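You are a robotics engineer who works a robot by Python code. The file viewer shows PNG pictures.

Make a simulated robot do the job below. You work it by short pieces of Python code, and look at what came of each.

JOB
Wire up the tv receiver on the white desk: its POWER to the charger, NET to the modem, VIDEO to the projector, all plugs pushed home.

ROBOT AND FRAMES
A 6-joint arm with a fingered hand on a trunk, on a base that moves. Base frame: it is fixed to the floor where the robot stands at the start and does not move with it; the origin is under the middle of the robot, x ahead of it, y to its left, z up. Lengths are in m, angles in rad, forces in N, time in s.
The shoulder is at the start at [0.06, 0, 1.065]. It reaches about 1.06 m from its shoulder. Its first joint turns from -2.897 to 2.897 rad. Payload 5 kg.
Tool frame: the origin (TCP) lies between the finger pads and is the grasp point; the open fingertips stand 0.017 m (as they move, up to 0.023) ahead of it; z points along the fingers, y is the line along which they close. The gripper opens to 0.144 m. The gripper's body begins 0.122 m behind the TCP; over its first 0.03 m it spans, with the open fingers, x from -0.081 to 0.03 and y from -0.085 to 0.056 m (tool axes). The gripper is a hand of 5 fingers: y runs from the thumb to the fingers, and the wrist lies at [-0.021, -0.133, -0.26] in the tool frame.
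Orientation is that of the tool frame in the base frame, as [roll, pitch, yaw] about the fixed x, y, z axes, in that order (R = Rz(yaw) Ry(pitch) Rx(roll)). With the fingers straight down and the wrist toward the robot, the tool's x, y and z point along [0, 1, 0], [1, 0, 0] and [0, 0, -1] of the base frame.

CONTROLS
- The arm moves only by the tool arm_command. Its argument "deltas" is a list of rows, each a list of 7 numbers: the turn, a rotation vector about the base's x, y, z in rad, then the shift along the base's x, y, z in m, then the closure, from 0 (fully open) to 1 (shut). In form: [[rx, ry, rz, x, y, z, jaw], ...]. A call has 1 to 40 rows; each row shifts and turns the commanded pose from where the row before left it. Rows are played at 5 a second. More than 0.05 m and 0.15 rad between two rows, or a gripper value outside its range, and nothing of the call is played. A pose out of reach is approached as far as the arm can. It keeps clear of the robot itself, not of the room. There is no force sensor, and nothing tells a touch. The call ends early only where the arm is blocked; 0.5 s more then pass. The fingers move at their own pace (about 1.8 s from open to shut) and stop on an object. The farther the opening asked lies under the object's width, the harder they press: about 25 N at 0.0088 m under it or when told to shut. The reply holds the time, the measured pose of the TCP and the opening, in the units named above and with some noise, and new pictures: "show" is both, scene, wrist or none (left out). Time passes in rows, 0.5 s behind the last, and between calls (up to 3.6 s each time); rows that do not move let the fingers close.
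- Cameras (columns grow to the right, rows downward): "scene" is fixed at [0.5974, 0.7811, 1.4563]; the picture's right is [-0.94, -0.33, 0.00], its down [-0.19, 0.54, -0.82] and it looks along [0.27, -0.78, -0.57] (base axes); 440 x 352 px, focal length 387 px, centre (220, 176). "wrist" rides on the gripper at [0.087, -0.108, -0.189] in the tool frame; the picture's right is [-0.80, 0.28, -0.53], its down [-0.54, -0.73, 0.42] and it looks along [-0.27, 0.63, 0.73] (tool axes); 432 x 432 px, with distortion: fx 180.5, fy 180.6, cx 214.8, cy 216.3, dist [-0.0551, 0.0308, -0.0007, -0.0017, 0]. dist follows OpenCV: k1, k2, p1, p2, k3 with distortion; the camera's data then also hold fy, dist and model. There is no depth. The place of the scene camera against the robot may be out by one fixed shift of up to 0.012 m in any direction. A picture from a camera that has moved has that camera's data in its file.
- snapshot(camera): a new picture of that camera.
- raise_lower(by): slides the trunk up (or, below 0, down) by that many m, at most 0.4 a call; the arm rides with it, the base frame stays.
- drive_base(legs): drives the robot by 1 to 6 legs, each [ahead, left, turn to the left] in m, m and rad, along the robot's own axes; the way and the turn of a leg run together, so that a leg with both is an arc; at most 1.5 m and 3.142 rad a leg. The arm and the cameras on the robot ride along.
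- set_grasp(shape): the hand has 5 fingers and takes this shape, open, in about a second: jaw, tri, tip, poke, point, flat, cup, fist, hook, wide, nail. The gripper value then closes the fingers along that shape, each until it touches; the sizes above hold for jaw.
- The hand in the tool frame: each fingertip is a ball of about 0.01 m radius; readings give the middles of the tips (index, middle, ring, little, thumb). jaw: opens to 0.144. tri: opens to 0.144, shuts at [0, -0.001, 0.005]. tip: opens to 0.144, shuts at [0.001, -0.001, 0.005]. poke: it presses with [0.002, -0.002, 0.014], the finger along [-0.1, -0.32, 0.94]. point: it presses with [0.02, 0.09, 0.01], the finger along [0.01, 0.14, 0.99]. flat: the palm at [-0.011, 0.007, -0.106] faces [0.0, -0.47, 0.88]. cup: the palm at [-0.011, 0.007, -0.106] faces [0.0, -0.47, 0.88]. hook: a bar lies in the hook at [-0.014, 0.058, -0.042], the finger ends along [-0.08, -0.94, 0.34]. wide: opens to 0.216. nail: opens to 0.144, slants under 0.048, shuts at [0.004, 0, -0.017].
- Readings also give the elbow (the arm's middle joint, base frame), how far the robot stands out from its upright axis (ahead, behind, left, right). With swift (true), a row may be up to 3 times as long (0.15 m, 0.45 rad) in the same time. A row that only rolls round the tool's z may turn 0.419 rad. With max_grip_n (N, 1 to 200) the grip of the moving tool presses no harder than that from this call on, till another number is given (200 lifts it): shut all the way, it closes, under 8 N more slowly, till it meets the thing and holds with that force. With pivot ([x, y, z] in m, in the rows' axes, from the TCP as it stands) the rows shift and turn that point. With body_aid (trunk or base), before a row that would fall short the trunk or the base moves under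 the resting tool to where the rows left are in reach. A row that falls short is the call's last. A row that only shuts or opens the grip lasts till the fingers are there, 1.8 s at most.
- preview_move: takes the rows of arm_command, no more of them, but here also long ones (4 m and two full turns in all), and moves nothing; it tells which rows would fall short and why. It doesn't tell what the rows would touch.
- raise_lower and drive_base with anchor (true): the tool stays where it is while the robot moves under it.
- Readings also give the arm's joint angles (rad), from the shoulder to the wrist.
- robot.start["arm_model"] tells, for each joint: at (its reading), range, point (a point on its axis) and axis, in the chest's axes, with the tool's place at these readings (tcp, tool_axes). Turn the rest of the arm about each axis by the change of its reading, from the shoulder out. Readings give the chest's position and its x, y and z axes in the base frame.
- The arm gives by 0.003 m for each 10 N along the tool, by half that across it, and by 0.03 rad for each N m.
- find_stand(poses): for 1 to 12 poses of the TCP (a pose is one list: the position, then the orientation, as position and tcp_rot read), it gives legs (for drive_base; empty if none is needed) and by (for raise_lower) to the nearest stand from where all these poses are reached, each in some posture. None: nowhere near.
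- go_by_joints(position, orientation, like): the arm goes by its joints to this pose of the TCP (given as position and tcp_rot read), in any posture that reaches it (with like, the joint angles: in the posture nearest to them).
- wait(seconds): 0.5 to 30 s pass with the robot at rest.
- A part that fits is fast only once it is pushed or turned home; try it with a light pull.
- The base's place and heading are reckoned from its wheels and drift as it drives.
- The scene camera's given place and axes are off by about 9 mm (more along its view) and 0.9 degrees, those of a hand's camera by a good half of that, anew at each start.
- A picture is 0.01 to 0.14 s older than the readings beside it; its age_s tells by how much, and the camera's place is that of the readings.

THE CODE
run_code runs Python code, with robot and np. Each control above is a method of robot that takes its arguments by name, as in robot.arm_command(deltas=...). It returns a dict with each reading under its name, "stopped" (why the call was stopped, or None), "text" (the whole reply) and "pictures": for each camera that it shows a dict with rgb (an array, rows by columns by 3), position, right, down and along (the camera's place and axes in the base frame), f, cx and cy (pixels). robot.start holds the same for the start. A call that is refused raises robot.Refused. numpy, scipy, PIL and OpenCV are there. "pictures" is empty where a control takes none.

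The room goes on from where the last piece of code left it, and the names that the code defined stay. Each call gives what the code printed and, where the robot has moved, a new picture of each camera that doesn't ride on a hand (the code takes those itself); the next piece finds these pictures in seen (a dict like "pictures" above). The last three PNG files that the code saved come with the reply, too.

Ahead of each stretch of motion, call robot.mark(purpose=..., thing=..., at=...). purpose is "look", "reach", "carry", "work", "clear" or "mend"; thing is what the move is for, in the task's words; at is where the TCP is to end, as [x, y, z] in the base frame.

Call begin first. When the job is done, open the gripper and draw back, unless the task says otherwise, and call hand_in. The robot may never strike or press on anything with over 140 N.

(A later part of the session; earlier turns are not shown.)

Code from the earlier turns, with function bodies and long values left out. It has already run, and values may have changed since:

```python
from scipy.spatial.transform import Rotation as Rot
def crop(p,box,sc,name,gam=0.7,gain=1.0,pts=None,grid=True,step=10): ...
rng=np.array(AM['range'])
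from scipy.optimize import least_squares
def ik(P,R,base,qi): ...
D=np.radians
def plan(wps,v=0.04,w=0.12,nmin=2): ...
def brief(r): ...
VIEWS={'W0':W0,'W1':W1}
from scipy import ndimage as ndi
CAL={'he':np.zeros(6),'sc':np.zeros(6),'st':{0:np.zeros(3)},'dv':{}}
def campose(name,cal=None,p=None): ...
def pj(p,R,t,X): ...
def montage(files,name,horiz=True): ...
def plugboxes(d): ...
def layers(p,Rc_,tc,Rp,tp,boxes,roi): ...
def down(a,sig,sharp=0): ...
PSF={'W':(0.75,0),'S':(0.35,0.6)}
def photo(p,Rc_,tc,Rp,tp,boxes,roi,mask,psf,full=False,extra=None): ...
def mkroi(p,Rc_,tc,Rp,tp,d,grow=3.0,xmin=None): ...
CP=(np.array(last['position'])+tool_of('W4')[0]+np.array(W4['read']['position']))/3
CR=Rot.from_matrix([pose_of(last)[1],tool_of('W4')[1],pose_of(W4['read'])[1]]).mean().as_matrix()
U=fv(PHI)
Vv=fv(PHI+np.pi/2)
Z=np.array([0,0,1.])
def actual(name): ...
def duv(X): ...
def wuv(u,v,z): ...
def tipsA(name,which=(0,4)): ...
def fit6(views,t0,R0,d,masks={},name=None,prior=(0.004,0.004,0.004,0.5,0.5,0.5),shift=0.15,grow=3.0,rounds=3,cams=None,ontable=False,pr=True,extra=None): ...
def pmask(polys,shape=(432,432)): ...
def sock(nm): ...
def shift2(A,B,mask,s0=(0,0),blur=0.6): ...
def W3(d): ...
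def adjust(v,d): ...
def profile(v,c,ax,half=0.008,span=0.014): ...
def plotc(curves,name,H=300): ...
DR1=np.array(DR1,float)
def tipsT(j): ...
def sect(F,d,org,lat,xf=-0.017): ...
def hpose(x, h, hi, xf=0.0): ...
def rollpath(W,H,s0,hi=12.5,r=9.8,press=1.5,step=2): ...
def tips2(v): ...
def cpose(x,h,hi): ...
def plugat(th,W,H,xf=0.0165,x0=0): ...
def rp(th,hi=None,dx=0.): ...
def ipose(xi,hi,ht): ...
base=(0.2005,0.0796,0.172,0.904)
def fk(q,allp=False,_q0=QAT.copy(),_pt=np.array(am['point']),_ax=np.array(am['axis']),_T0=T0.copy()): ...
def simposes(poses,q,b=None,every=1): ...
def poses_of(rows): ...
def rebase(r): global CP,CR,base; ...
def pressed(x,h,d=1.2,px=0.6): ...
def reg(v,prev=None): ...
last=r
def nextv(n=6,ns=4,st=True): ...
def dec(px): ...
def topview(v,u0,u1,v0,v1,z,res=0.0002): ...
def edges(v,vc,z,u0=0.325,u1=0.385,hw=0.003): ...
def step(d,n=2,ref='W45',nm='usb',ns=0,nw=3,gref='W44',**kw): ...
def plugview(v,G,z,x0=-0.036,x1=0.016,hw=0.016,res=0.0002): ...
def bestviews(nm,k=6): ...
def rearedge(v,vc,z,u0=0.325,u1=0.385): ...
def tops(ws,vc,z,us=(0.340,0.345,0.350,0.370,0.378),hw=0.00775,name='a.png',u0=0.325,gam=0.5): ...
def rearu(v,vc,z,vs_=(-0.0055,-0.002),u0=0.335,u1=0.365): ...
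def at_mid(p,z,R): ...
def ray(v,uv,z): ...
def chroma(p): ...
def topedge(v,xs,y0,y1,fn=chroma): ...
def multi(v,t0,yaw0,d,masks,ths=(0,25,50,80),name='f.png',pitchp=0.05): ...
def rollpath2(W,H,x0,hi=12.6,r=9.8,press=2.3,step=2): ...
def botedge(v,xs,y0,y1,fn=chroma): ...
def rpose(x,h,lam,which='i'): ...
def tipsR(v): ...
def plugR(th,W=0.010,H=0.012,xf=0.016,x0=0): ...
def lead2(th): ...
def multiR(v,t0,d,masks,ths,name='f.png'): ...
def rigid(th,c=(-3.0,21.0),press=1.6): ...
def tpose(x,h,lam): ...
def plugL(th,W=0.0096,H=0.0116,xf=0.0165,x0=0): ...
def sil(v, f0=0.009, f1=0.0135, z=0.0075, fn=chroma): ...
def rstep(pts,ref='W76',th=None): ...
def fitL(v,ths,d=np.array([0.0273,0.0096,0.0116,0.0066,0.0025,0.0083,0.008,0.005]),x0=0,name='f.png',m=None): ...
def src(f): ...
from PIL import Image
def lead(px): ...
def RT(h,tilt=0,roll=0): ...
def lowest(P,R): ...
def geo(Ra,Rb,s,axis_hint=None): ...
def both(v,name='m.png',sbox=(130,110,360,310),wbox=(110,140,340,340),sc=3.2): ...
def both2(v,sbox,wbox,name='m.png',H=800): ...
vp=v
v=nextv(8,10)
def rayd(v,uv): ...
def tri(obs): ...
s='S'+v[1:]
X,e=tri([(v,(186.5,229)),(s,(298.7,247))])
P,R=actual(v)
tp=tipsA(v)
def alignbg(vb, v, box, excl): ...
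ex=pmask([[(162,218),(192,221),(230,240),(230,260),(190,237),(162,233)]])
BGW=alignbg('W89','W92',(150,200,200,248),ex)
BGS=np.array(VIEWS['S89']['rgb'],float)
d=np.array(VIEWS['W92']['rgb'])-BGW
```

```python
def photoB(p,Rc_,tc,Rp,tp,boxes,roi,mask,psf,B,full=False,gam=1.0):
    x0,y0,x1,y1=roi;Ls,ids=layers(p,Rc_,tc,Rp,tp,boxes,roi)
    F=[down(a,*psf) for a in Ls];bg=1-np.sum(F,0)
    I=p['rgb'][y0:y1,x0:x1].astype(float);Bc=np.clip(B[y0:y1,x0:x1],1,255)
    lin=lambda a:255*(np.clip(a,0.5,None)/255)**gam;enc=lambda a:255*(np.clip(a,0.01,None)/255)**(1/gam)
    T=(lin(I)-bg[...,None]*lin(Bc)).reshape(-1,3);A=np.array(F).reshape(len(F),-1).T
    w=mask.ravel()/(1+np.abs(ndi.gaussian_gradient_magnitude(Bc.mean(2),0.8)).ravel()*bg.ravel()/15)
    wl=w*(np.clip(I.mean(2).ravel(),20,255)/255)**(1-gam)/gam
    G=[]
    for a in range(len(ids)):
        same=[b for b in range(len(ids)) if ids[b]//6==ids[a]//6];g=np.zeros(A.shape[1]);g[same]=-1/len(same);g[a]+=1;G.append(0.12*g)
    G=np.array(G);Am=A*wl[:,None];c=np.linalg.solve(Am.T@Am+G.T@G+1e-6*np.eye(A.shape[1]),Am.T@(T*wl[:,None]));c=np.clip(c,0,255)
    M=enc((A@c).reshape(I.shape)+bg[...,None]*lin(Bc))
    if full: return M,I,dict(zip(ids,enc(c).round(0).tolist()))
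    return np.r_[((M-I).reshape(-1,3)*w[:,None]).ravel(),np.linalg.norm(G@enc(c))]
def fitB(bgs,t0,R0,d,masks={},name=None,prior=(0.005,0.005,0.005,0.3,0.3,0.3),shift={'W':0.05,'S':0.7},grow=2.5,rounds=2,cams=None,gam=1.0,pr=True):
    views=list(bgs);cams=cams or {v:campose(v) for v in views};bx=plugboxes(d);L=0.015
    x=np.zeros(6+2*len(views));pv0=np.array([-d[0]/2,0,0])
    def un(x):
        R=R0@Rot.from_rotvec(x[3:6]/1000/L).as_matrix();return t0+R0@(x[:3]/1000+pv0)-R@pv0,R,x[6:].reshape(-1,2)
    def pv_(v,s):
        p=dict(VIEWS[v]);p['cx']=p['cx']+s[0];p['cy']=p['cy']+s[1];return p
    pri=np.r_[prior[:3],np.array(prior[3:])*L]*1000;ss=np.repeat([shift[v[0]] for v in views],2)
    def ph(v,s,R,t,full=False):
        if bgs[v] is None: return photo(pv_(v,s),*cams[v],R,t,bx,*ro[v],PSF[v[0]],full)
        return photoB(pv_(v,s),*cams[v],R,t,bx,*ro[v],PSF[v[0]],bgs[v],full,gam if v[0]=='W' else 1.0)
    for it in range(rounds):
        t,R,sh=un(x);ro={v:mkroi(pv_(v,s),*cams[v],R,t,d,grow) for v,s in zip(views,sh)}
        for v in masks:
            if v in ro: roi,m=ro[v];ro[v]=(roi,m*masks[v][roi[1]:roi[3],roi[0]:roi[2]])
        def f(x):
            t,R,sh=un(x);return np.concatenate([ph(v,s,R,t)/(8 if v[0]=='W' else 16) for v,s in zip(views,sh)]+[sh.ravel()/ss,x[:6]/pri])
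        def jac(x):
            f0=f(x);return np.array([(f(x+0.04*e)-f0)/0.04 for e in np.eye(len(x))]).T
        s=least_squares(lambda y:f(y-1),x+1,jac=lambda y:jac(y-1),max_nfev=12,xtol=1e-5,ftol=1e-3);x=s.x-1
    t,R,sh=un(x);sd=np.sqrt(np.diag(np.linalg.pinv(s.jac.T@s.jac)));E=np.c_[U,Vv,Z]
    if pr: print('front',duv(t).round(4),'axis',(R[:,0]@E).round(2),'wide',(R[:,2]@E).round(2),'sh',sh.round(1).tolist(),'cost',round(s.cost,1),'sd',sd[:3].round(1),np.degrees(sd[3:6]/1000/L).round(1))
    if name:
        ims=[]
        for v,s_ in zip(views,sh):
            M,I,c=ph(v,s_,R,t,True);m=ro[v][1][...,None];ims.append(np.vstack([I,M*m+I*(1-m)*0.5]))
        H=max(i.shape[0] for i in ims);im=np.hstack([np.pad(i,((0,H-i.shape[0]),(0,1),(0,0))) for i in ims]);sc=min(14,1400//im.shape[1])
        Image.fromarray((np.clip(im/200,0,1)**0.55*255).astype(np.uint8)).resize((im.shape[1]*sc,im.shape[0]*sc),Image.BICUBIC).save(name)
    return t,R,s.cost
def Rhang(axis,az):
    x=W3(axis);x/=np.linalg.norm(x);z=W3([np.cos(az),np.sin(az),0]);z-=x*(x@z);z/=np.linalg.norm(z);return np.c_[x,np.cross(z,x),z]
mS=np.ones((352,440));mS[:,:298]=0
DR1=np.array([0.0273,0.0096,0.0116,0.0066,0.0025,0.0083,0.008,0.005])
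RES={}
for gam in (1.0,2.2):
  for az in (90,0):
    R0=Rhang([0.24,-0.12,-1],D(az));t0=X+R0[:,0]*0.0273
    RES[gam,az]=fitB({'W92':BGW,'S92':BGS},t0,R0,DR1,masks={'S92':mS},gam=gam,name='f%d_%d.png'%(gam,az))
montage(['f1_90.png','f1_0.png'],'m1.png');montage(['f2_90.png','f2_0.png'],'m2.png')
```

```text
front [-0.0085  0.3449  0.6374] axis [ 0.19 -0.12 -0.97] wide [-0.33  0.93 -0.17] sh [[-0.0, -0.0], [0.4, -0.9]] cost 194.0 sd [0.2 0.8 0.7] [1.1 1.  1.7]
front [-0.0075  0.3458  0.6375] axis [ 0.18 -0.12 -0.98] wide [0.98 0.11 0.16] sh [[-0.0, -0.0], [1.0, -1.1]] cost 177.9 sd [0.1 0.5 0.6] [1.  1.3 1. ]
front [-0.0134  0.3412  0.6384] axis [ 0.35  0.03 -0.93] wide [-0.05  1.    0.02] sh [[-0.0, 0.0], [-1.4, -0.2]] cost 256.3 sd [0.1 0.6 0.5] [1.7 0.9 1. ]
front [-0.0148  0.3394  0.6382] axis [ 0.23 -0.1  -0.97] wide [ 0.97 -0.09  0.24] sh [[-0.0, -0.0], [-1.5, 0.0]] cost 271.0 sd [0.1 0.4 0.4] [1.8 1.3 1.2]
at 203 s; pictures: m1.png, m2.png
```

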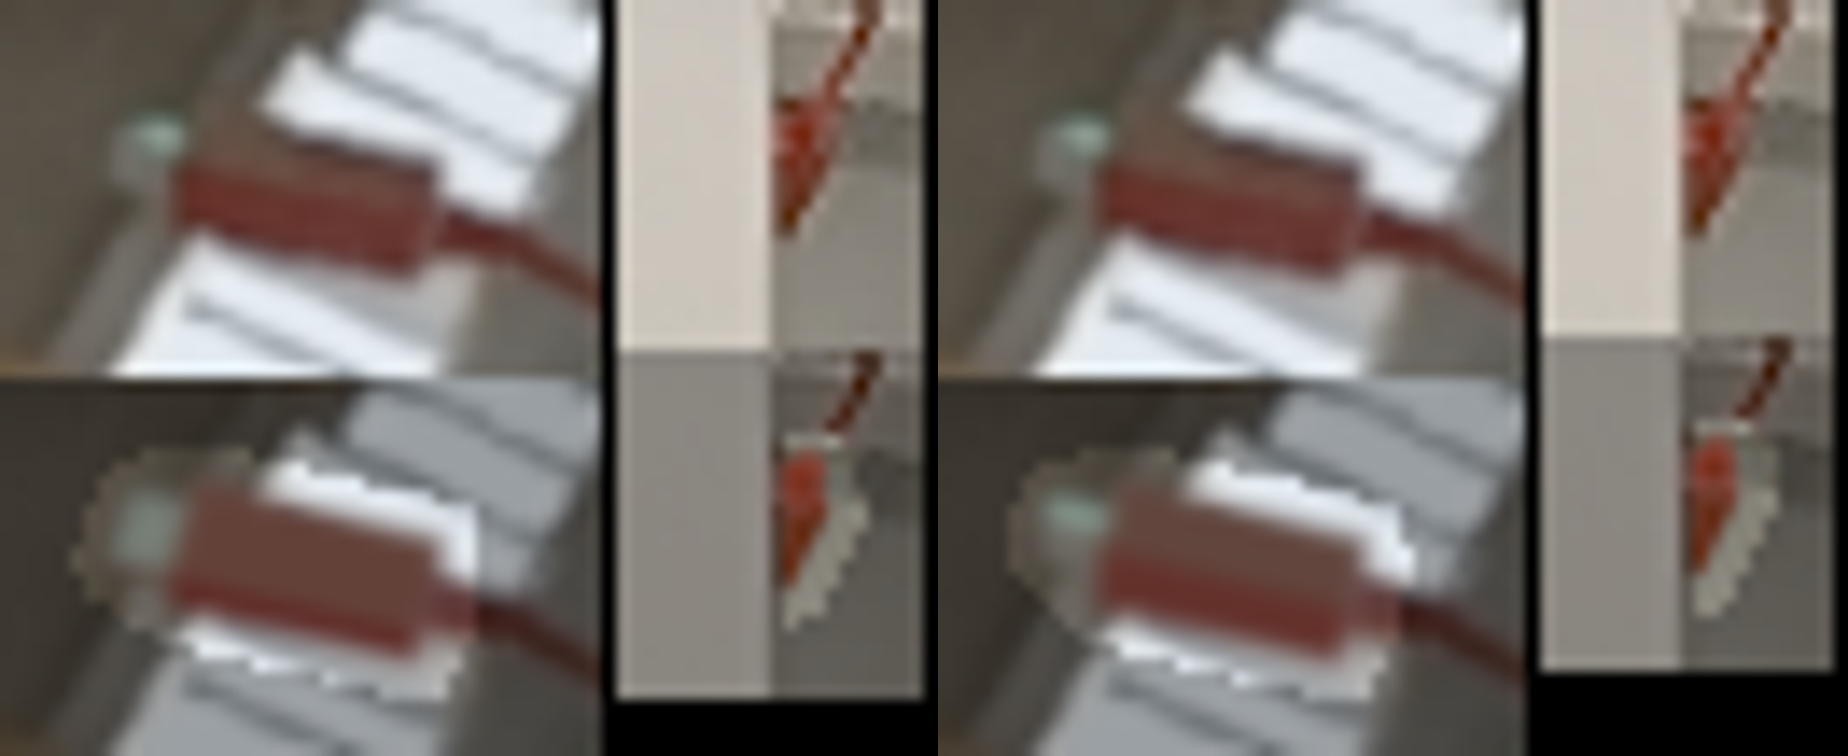

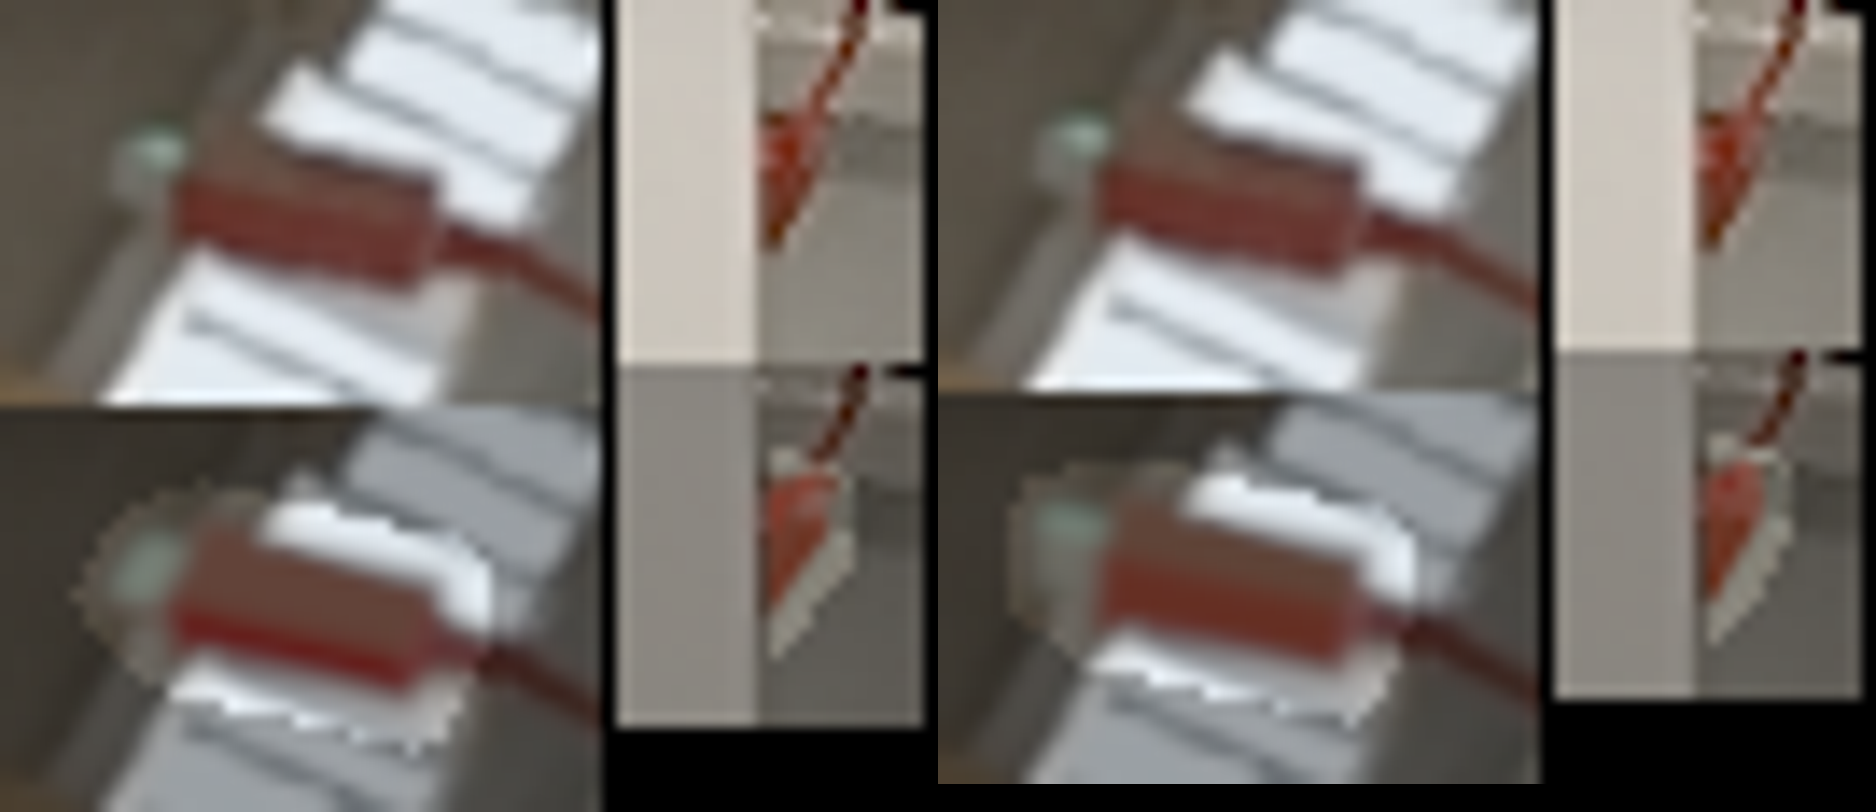

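```python
def hitu(v,uv,u=0.):
    t,d=rayd(v,uv);return duv(t+d*((u-duv(t)[0])/(d@U)))
for az in (75,45,20,-20,-45):
    R0=Rhang([0.2,-0.12,-1],D(az));t0=X+R0[:,0]*0.0273
    fitB({'W92':BGW,'S92':BGS},t0,R0,DR1,masks={'S92':mS},prior=(0.005,0.005,0.005,0.1,0.3,0.3))
def lines(v,segs,name,box=(0,0,432,432),sc=3,**kw):
    pts=np.vstack([[wuv(*(np.array(a)+(np.array(b)-a)*s)) for s in np.linspace(0,1,25)] for a,b in segs]);R,t=campose(v);pts=pts[(pts-t)@R[:,2]>0.03]
    crop(VIEWS[v],box,sc,name,pts=pj(VIEWS[v],R,t,pts),step=20,**kw)
lines('W92',[((0,0.05,0.763),(0,0.8,0.763)),((0,0.05,0.735),(0,0.8,0.735))],'a.png',gam=0.6,gain=1.3)
lines('W88',[((0,0.05,0.763),(0,0.8,0.763)),((0,0.05,0.735),(0,0.8,0.735))],'b.png',gam=0.6,gain=1.2)
```

```text
front [-0.0079  0.3456  0.6373] axis [ 0.2  -0.1  -0.98] wide [ 0.27  0.96 -0.04] sh [[0.0, -0.0], [1.3, -0.5]] cost 191.3 sd [0.1 0.5 0.8] [0.9 1.3 0.9]
front [-0.0082  0.3454  0.6373] axis [ 0.19 -0.11 -0.98] wide [ 0.28  0.96 -0.05] sh [[0.0, -0.0], [1.3, -0.5]] cost 202.3 sd [0.2 0.1 1.1] [1.  1.5 0.6]
front [-0.0078  0.3455  0.6374] axis [ 0.17 -0.12 -0.98] wide [0.98 0.12 0.16] sh [[-0.0, -0.0], [0.9, -1.1]] cost 181.5 sd [0.1 0.3 0.8] [0.9 1.3 0.7]
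front [-0.0071  0.3456  0.6376] axis [ 0.21 -0.13 -0.97] wide [ 0.87 -0.43  0.24] sh [[-0.0, -0.0], [1.1, -0.7]] cost 182.3 sd [0.1 0.8 0.4] [0.9 0.8 1.6]
front [-0.007   0.3457  0.6376] axis [ 0.21 -0.13 -0.97] wide [ 0.87 -0.44  0.24] sh [[-0.0, -0.0], [1.1, -0.6]] cost 185.8 sd [0.2 1.  0.1] [1.  0.5 1.8]
at 203 s; pictures: a.png, b.png
```

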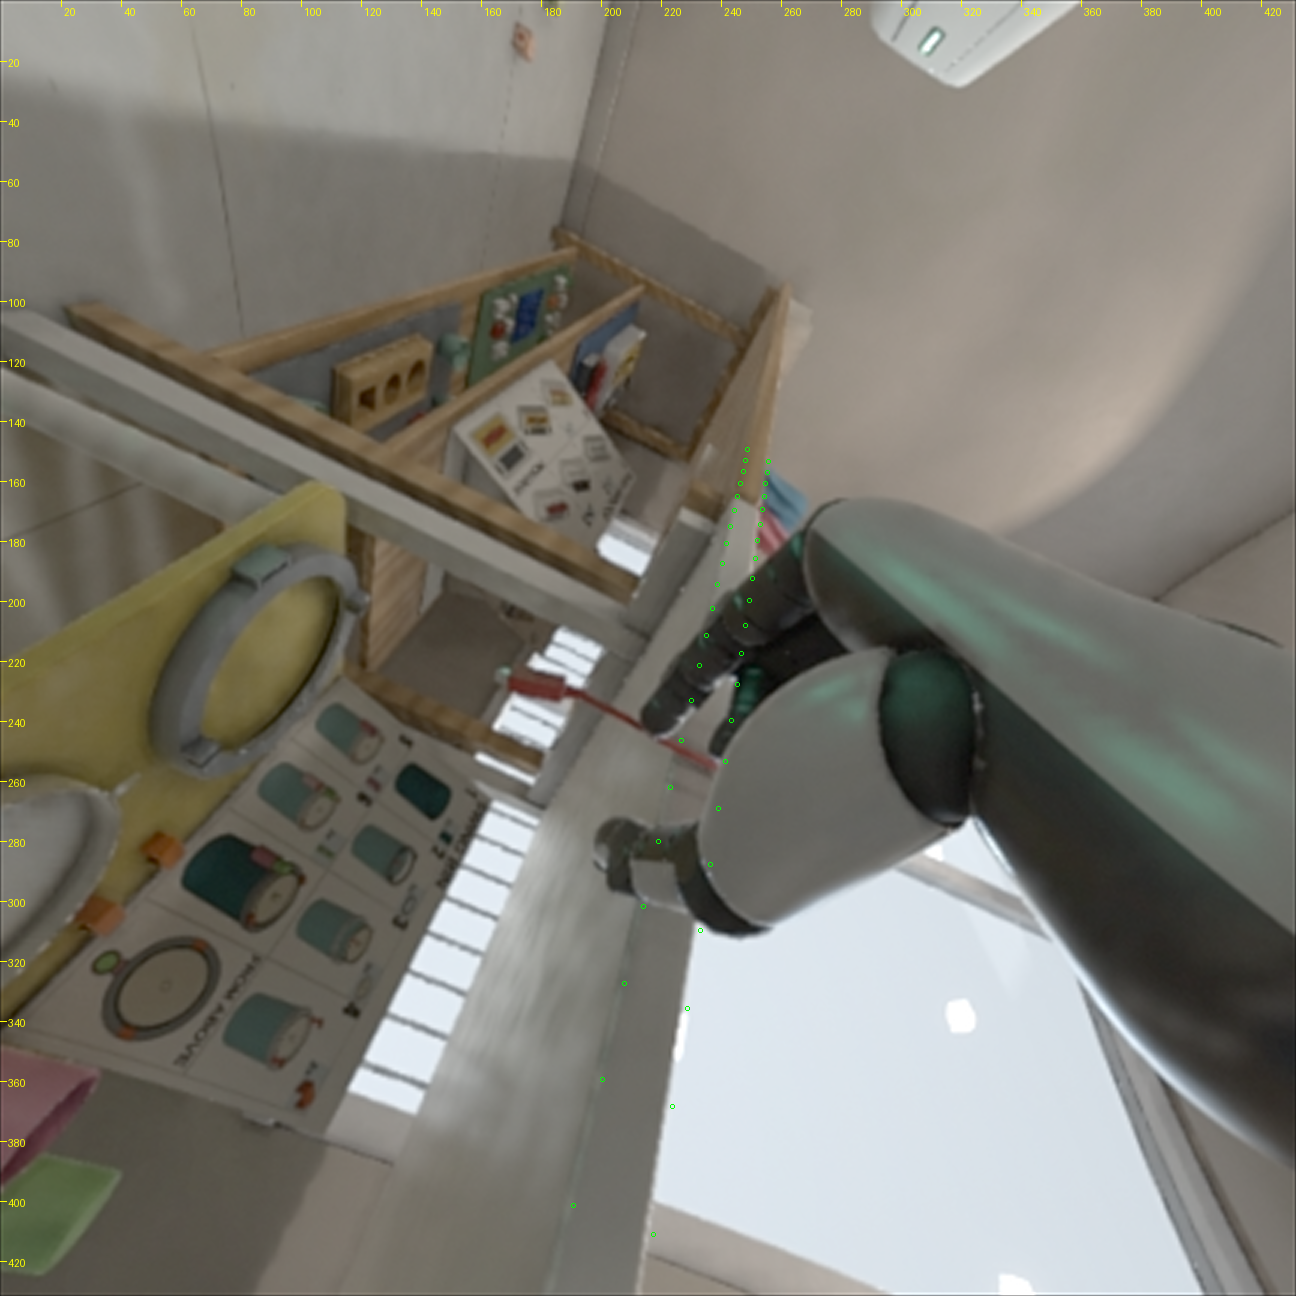

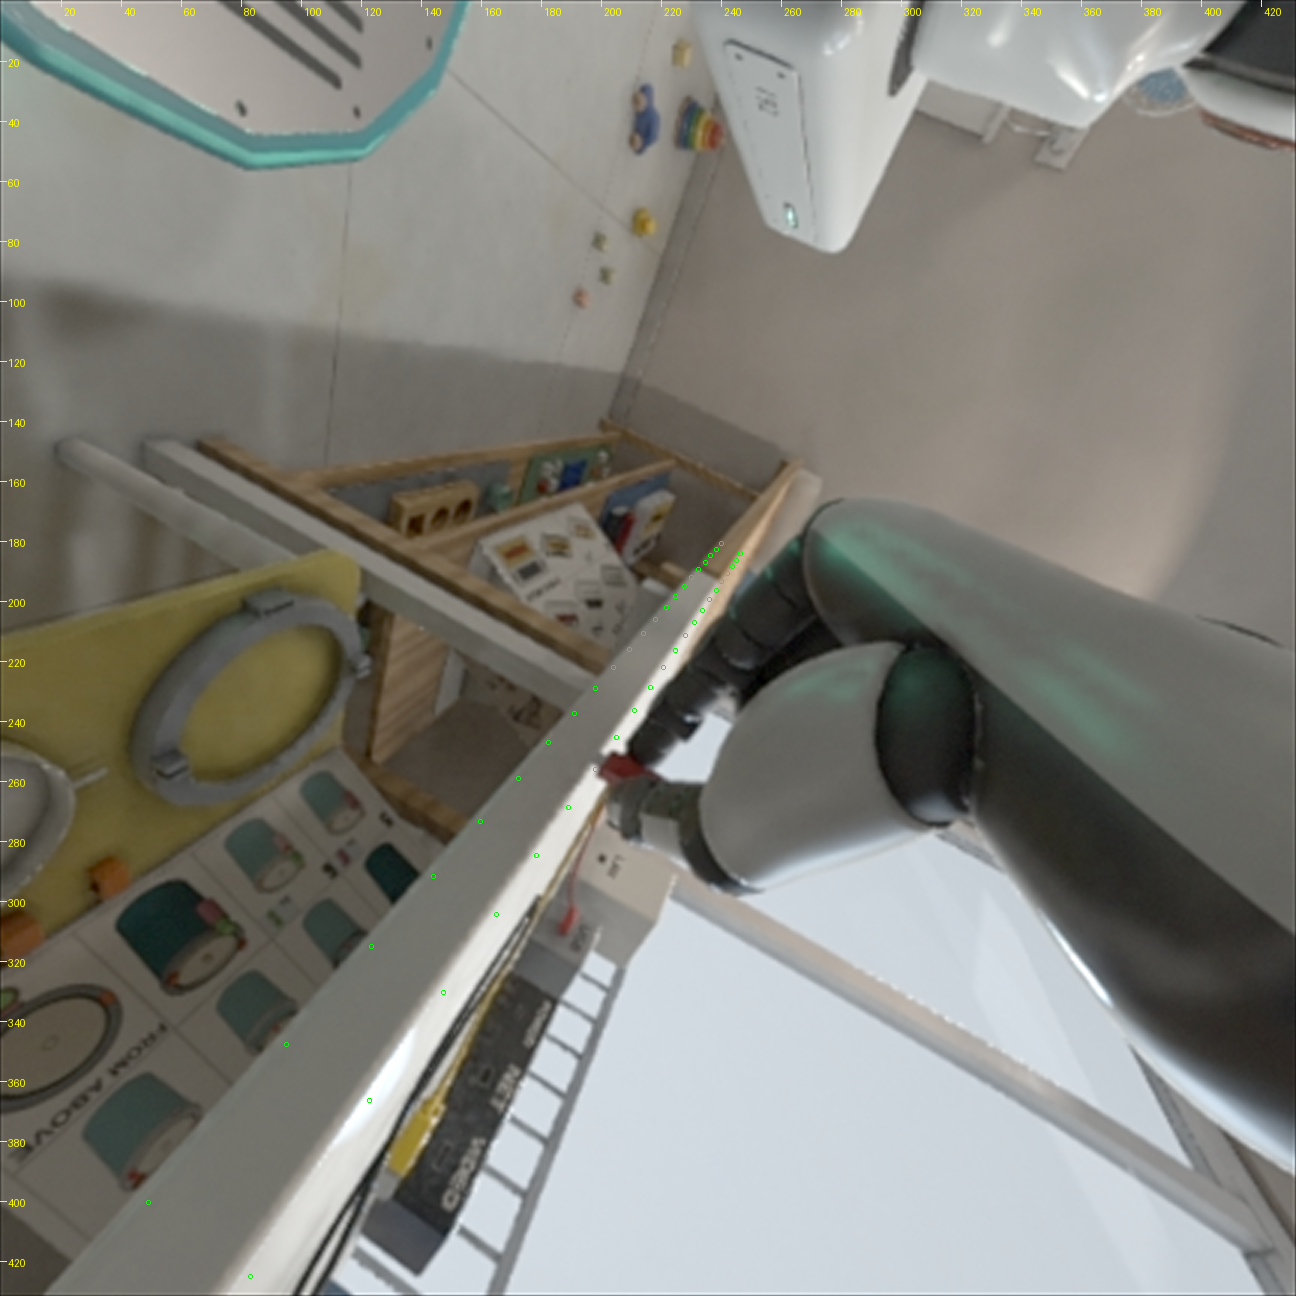

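```python
for nm,a,b in [('yellow corner',(110,161),(117,184)),('ring clip',(88,188),(90,201)),('card top right',(163,266),(153,281))]:
    Xq,e=tri([('W92',a),('W88',b)]);print(nm,duv(Xq).round(3),e)
tH,RH,_=RES[1.0,0]
def gripfor(t,R,back=0.0155,tilt=10,spin=0,zoff=0.0045):
    # tool pose whose fingertips close on the plug 'back' behind its front
    x=R[:,0];y=R[:,2]*np.sign(R[:,2]@ (U+0.3*Vv));y=Rot.from_rotvec(-x*D(spin)).apply(y)
    Rt=np.c_[x,y,np.cross(x,y)]@Rot.from_rotvec([0,D(tilt),0]).as_matrix()
    return t-x*back-Rt@np.array([0.0005,-0.0006,zoff]),Rt
E3=np.c_[U,Vv,Z]
for tilt in (5,10):
  Pg,Rg=gripfor(tH,RH,tilt=tilt,spin=10);print(duv(Pg),(Rg.T@E3).round(2),'plug in tool',(Rg.T@RH[:,0]).round(2))
  for p in [(-0.072,0.045,-0.06),(-0.082,0.045,-0.1),(-0.082,0.0,-0.12),(-0.05,0.058,-0.06),(-0.025,0.058,-0.05)]: print('   ',p,duv(Pg+Rg@p).round(3))
Pg,Rg=gripfor(tH,RH,tilt=5,spin=10);Ppre=Pg-Rg[:,2]*0.04-U*0.006
wps=[(wuv(-0.068,0.335,0.69),geo(CR,Rg,0.35),0.72),(wuv(-0.058,0.378,0.658),geo(CR,Rg,0.75),0.72),(Ppre,Rg,0.72)]
rows=plan(wps,v=0.025,w=0.13);print(len(rows));qq=simposes(poses_of(rows),np.array(last['joint angles']),every=2)
print(robot.preview_move(deltas=rows)['text'])
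```

```text
yellow corner [0.144 0.592 0.373] [np.float64(1.6), np.float64(1.6)]
ring clip [0.158 0.474 0.393] [np.float64(0.5), np.float64(0.5)]
card top right [0.299 0.447 0.653] [np.float64(10.4), np.float64(10.4)]
[-0.01096466  0.35215844  0.65281655] [[ 0.15 -0.04 -0.99]
 [ 0.95  0.28  0.14]
 [ 0.27 -0.96  0.08]] plug in tool [ 1.   -0.    0.09]
    (-0.072, 0.045, -0.06) [0.005 0.425 0.725]
    (-0.082, 0.045, -0.1) [-0.007  0.464  0.732]
    (-0.082, 0.0, -0.12) [-0.056  0.471  0.724]
    (-0.05, 0.058, -0.06) [0.021 0.428 0.705]
    (-0.025, 0.058, -0.05) [0.027 0.417 0.682]
[-0.01100816  0.35211495  0.65320673] [[ 0.13  0.05 -0.99]
 [ 0.95  0.28  0.14]
 [ 0.28 -0.96 -0.01]] plug in tool [0.98 0.   0.17]
    (-0.072, 0.045, -0.06) [0.006 0.419 0.731]
    (-0.082, 0.045, -0.1) [-0.007  0.457  0.741]
    (-0.082, 0.0, -0.12) [-0.055  0.464  0.735]
    (-0.05, 0.058, -0.06) [0.021 0.423 0.711]
    (-0.025, 0.058, -0.05) [0.027 0.415 0.686]
13
   [-0.044  0.308  0.706] [1.19 0.63 0.   2.26 0.61 1.82 1.35] 0.0
   [-0.063  0.323  0.698] [1.26 0.63 0.   2.49 0.84 1.76 1.13] 0.0
   [-0.068  0.33   0.694] [1.27 0.68 0.   2.57 0.94 1.78 0.97] 0.0031
   [-0.068  0.337  0.688] [1.25 0.81 0.   2.57 1.   1.87 0.79] 0.0216
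   [-0.066  0.346  0.682] [1.2  0.97 0.   2.57 1.05 2.05 0.53] 0.0353
   [-0.064  0.356  0.674] [1.04 1.15 0.   2.57 1.02 2.41 0.15] 0.0422
   [-0.061  0.365  0.666] [ 0.9   1.24  0.    2.57  0.81  2.86 -0.27] 0.0449
   [-0.059  0.374  0.66 ] [ 0.94  1.27  0.    2.57  0.8   2.86 -0.3 ] 0.0652
   [-0.056  0.381  0.656] [ 1.04  1.32  0.    2.57  0.71  2.86 -0.37] 0.0937
   [-0.047  0.386  0.653] [ 1.21  1.46  0.    2.57  0.53  2.86 -0.56] 0.1249
   [-0.034  0.389  0.65 ] [2.79 2.06 0.   2.57 1.04 0.98 0.04] 0.0624
   [-0.028  0.391  0.65 ] [2.77 2.06 0.   2.57 1.03 1.02 0.02] 0.0788
would fall short: row 5, 6, 7, 8, 9, 10, 11, 12, 13 (row 5: joint 3 at its end (1 is at the shoulder); short by 0.009 m and 0.122 rad; another posture of the arm reaches the last pose; with body_aid the robot looks for a place from which the rows are in reach)
fingertips at the last pose, as now bent (base frame): [[0.656, 0.048, 0.656], [0.59, 0.098, 0.658], [0.577, 0.106, 0.678], [0.569, 0.113, 0.694], [0.6, 0.022, 0.647]]
at 203 s; pictures: scene
```

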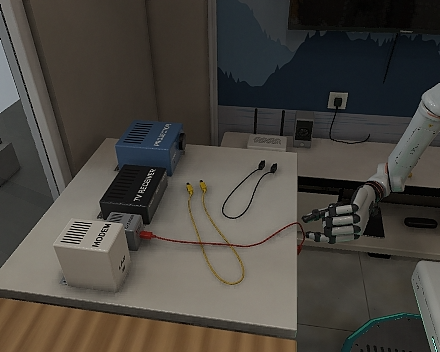

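```python
def ikpath(poses,q,b):
    Q=[];E=[]
    for P,R in poses:
        q,e=ik(P,R,b,q);Q.append(q);E.append(e)
    return np.array(Q),np.array(E)
def interp(wl,n=5):
    o=[]
    for (Pa,Ra_),(Pb,Rb_) in zip(wl[:-1],wl[1:]):
        for s in np.linspace(0,1,n+1)[1:]: o.append((Pa+(Pb-Pa)*s,geo(Ra_,Rb_,s)))
    return o
def bshift(a,lf,dz,b=None):
    b=b or base;h=b[2];return (b[0]+a*np.cos(h)-lf*np.sin(h),b[1]+a*np.sin(h)+lf*np.cos(h),h,b[3]+dz)
qn=np.array(last['joint angles'])
seqA=interp([(CP,CR)]+[(w[0],w[1]) for w in wps]+[(Pg,Rg)],3)
Pins=sock('pow')-U*0.012+Z*0.005;Rins=RT(0,8)
for a,lf,dz in [(0,0,0.15),(0,0,0.27),(-0.1,0,0),(-0.1,0,0.1),(-0.17,0,0),(-0.17,0,0.1),(-0.1,0.15,0),(0,0.2,0),(0,0.3,0),(-0.1,0.25,0),(-0.15,0.15,-0.1),(-0.25,0,0)]:
    b=bshift(a,lf,dz);q=qn
    for s in (0.33,0.66,1): q,e=ik(CP,CR,bshift(a*s,lf*s,dz*s),q)
    Q,E=ikpath(seqA,q,b);qi,ei=ik(Pins,Rins,b,qn*0+[0,0.66,0,1.3,-0.9,1,1.2])
    print((a,lf,dz),'e',E.max().round(3),'elbow max',Q[:,3].max().round(2),'bend',Q[:,5].min().round(2),Q[:,5].max().round(2),'grasp q',Q[-1].round(2),'ins',qi.round(2),round(ei,3))
print(robot.start['arm_model'])
```

```text
(0, 0, 0.15) e 0.138 elbow max 2.37 bend 0.93 2.86 grasp q [2.86 2.06 0.   2.37 0.97 0.94 0.27] ins [-0.03  1.12  0.    0.84 -1.11  1.38  1.53] 0.0
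(0, 0, 0.27) e 0.063 elbow max 1.98 bend 1.67 2.86 grasp q [-0.19  1.9   0.    1.64  2.86  2.7   0.78] ins [-0.03  1.33  0.    0.75 -1.11  1.27  1.66] 0.0
(-0.1, 0, 0) e 0.045 elbow max 2.57 bend 1.73 2.69 grasp q [-0.1   1.11  0.    2.23  2.86  2.49  0.77] ins [-0.03  1.29  0.    0.21 -1.17  1.69  1.13] 0.054
(-0.1, 0, 0.1) e 0.041 elbow max 2.37 bend 1.72 2.86 grasp q [-0.12  1.39  0.    2.    2.86  2.53  0.78] ins [-0.02  1.41  0.    0.21 -1.13  1.59  1.24] 0.046
(-0.17, 0, 0) e 0.055 elbow max 2.46 bend 1.68 2.45 grasp q [-0.06  1.13  0.    2.08  2.86  2.34  0.78] ins [-0.02  1.31  0.    0.21 -1.11  1.52  1.23] 0.104
(-0.17, 0, 0.1) e 0.052 elbow max 2.26 bend 1.7 2.47 grasp q [-0.06  1.39  0.    1.85  2.86  2.37  0.79] ins [-0.02  1.42  0.    0.21 -1.08  1.43  1.33] 0.097
(-0.1, 0.15, 0) e 0.0 elbow max 2.42 bend 1.77 2.48 grasp q [0.28 1.04 0.   2.2  2.68 2.28 0.84] ins [ 0.16  1.29  0.    0.21 -1.08  1.52  1.06] 0.061
(0, 0.2, 0) e 0.006 elbow max 2.48 bend 1.85 2.86 grasp q [0.59 1.07 0.   2.36 2.09 2.66 0.54] ins [ 0.24  1.18  0.    0.35 -1.08  1.6   0.96] 0.0
(0, 0.3, 0) e 0.0 elbow max 2.31 bend 1.85 2.5 grasp q [0.85 1.05 0.   2.21 2.08 2.31 0.77] ins [ 0.36  1.27  0.    0.21 -1.01  1.51  0.86] 0.019
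(-0.1, 0.25, 0) e 0.0 elbow max 2.26 bend 1.78 2.27 grasp q [0.55 1.05 0.   2.1  2.5  2.13 0.9 ] ins [ 0.27  1.3   0.    0.21 -1.01  1.39  1.03] 0.077
(-0.15, 0.15, -0.1) e 0.013 elbow max 2.49 bend 1.67 2.07 grasp q [0.26 0.76 0.   2.24 2.86 1.95 0.95] ins [ 0.15  1.2   0.    0.21 -1.07  1.48  1.05] 0.112
(-0.25, 0, 0) e 0.071 elbow max 2.27 bend 1.6 2.27 grasp q [-0.01  1.17  0.    1.88  2.86  2.16  0.81] ins [-0.01  1.33  0.    0.21 -1.06  1.34  1.33] 0.163
{'at': [1.00391, 0.27541, 0.0, 1.63572, 0.36024, 1.12818, -1.62665], 'range': [[-2.86234, 2.86234], [-1.46608, 2.05949], [0.0, 0.0], [0.03491, 2.56563], [-2.86234, 2.86234], [-2.86234, 2.86234], [-3.00197, 3.00197]], 'point': [[0.0595, 0.0007, -0.1714], [0.0594, 0.0009, 0.0003], [0.0749, -0.0234, 0.1024], [0.1311, -0.1118, 0.3302], [0.2046, -0.2272, 0.3234], [0.3459, -0.4491, 0.2305], [0.388, -0.4492, 0.1746]], 'axis': [[0.0005, -0.0008, -1.0], [0.8436, 0.537, 0.0], [0.0, 0.0, 0.0], [0.8436, 0.537, 0.0], [0.5064, -0.7954, -0.3329], [0.9914, -0.0484, 0.1214], [0.6022, -0.0008, -0.7984]], 'slides': [False, False, False, False, False, False, False], 'tcp': [0.4793, -0.428, -0.0297], 'tool_axes': [[0.0002, 1.0, -0.0008], [1.0, -0.0002, 0.0005], [0.0005, -0.0008, -1.0]]}
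at 203 s; pictures: none, as the robot has not moved
```

```python
for uv in [(193,99),(201,92),(214,73),(214,48),(67,146),(50,150)]: print(uv,duv(ray('W88',uv,0.0)[0]).round(2))
c=duv(np.array([base[0],base[1],0]))
pts=np.array([wuv(c[0]+0.33*np.cos(a)+du,c[1]+dv+0.33*np.sin(a),0.0) for du,dv in [(0,0.3)] for a in np.linspace(0,2*np.pi,60)])
R,t=campose('W88');crop(VIEWS['W88'],(0,0,330,200),4,'a.png',pts=pj(VIEWS['W88'],R,t,pts[(pts-t)@R[:,2]>0.1]),step=20)
def margin(Q):
    k=[0,1,3,4,5,6];return np.minimum(Q[:,k]-rng[k,0],rng[k,1]-Q[:,k]).min(0).round(2)
for a,lf,dz in [(0,0.25,0),(0,0.3,0),(0,0.3,-0.08),(0.05,0.3,0),(0.05,0.35,-0.05),(0.1,0.35,0),(0.1,0.4,-0.05),(-0.03,0.25,-0.05)]:
    b=bshift(a,lf,dz);q=qn
    for s in (0.33,0.66,1): q,e=ik(CP,CR,bshift(a*s,lf*s,dz*s),q)
    q00=q;Q,E=ikpath(seqA,q,b);qi,ei=ik(Pins,Rins,b,qn*0+[0,0.66,0,1.3,-0.9,1,1.2])
    print((a,lf,dz),'e',E.max().round(3),'margins',margin(Q),'start',q00.round(2),'grasp q',Q[-1].round(2),'ins',qi.round(2),round(ei,3))
```

```text
(193, 99) [-0.17  1.76  0.  ]
(201, 92) [-0.25  1.87  0.  ]
(214, 73) [-0.43  2.02  0.  ]
(214, 48) [-0.56  1.87  0.  ]
(67, 146) [0.18 0.71 0.  ]
(50, 150) [0.19 0.64 0.  ]
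(0, 0.25, 0) e 0.0 margins [1.44 0.98 0.17 0.78 0.14 1.49] start [1.32 1.04 0.   1.34 0.21 2.29 1.52] grasp q [0.73 1.05 0.   2.29 2.08 2.47 0.65] ins [ 0.3   1.27  0.    0.21 -1.06  1.6   0.87] 0.008
(0, 0.3, 0) e 0.0 margins [1.42 1.   0.25 0.78 0.36 1.44] start [1.34 1.17 0.   1.07 0.13 2.43 1.53] grasp q [0.85 1.05 0.   2.21 2.08 2.31 0.77] ins [ 0.36  1.27  0.    0.21 -1.01  1.51  0.86] 0.019
(0, 0.3, -0.08) e 0.0 margins [1.43 1.17 0.11 0.66 0.58 1.39] start [1.34 1.02 0.   1.13 0.09 2.51 1.55] grasp q [0.85 0.79 0.   2.35 2.2  2.12 0.9 ] ins [ 0.36  1.18  0.    0.21 -1.03  1.58  0.78] 0.033
(0.05, 0.3, 0) e 0.0 margins [1.33 0.98 0.2  1.01 0.2  1.52] start [1.41 1.14 0.   1.13 0.02 2.49 1.43] grasp q [0.98 1.05 0.   2.28 1.86 2.43 0.64] ins [ 0.39  1.02  0.    0.65 -0.98  1.35  1.  ] 0.0
(0.05, 0.35, -0.05) e 0.0 margins [1.32 1.01 0.2  0.89 0.46 1.44] start [ 1.42  1.21  0.    0.84 -0.16  2.79  1.37] grasp q [1.07 0.89 0.   2.27 1.97 2.15 0.88] ins [ 0.45  1.2   0.    0.21 -0.99  1.57  0.72] 0.009
(0.1, 0.35, 0) e 0.0 margins [1.22 0.92 0.25 1.15 0.38 1.55] start [ 1.49  1.29  0.    0.84 -0.31  2.86  1.21] grasp q [1.21 1.05 0.   2.23 1.71 2.31 0.71] ins [ 0.48  0.89  0.    0.88 -0.92  1.19  1.03] 0.0
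(0.1, 0.4, -0.05) e 0.0 margins [1.23 0.85 0.26 1.04 0.2  1.46] start [ 1.5   1.27  0.    0.72 -0.24  2.86  1.34] grasp q [1.26 0.9  0.   2.2  1.83 2.07 0.95] ins [ 0.54  1.05  0.    0.48 -0.91  1.41  0.76] 0.0
(-0.03, 0.25, -0.05) e 0.0 margins [1.5  1.16 0.11 0.56 0.44 1.4 ] start [1.27 0.96 0.   1.33 0.25 2.31 1.6 ] grasp q [0.67 0.89 0.   2.33 2.31 2.25 0.82] ins [ 0.29  1.22  0.    0.21 -1.05  1.58  0.87] 0.036
at 203 s; pictures: a.png
```

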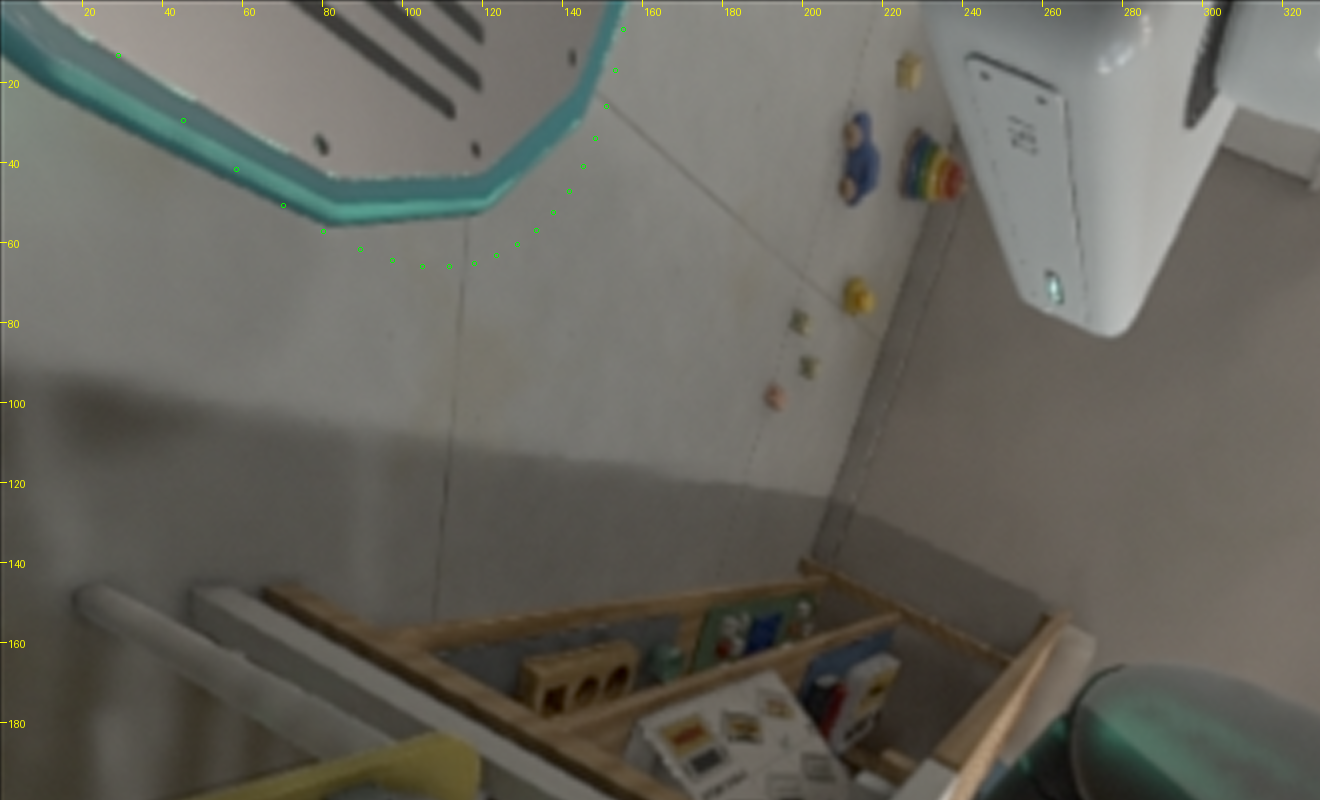

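```python
b=bshift(0.075,0.31,0);q=qn
for s in np.linspace(0.1,1,10): q,e=ik(CP,CR,bshift(0.075*s,0.31*s,0),q)
Q,E=ikpath(seqA,q,b);print(q.round(2),e,margin(Q),E.max(),ik(Pins,Rins,b,qn*0+[0,0.66,0,1.3,-0.9,1,1.2]))
TIPS92=tipsA('W92')
robot.mark(purpose='reach',thing='power lead plug',at=Pg.tolist())
r=robot.drive_base(legs=[[0.075,0.31,0.0]],anchor=True);last=r;print(r['text']);brief(r)
rebase(r);STAND=3;CAL['st'][3]=np.zeros(3)
v=nextv(6,8);both2(v,(270,190,340,260),(150,200,270,320))
```

```text
[ 1.45  1.16  0.    1.1  -0.07  2.57  1.37] 1.5730552211131568e-09 [1.27 0.98 0.19 1.11 0.2  1.55] 2.7910179235967666e-09 (array([ 0.41333385,  0.9160579 ,  0.        ,  0.83389513, -0.9587083 ,  1.25364553,  1.05887935]), np.float64(3.513791142198575e-11))
clock: 210.2
position: [0.6313, -0.0475, 0.7094]
tcp_rot: [3.135, 1.358, -2.822]
opening: 0.0384
shape: tip
fingertips: [[-0.0001, 0.0315, 0.0058], [-0.0131, -0.0054, -0.0668], [-0.0354, -0.0098, -0.0784], [-0.0521, -0.0116, -0.0876], [0.0005, -0.0328, 0.0043]]
joint angles: [1.45, 1.148, 0.0, 1.103, -0.079, 2.576, 1.361]
elbow: [0.3411, 0.0729, 1.0173]
trunk travel left (down, up): [-0.313, 0.277]
robot x, y, heading: [0.1822, 0.3859, 0.178]
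stands out: [0.394, 0.319, 0.319, 0.734]
chest position: [0.182, 0.3865, 0.903]
chest axes: [[0.9851, 0.1721, 0.0], [-0.1721, 0.9851, 0.0017], [0.0003, -0.0016, 1.0]]
t 210.2 stop None pos [ 0.6313 -0.0475  0.7094] err mm [-1.7 -3.2  1.4] rot err [0.0002 0.0036 0.001 ] open 0.0384
  idx [-0.0001, 0.0315, 0.0058] thumb [0.0005, -0.0328, 0.0043] q [1.45, 1.148, 0.0, 1.103, -0.079, 2.576, 1.361] chest [0.182, 0.3865, 0.903]
at 210 s; pictures: scene, m.png
```

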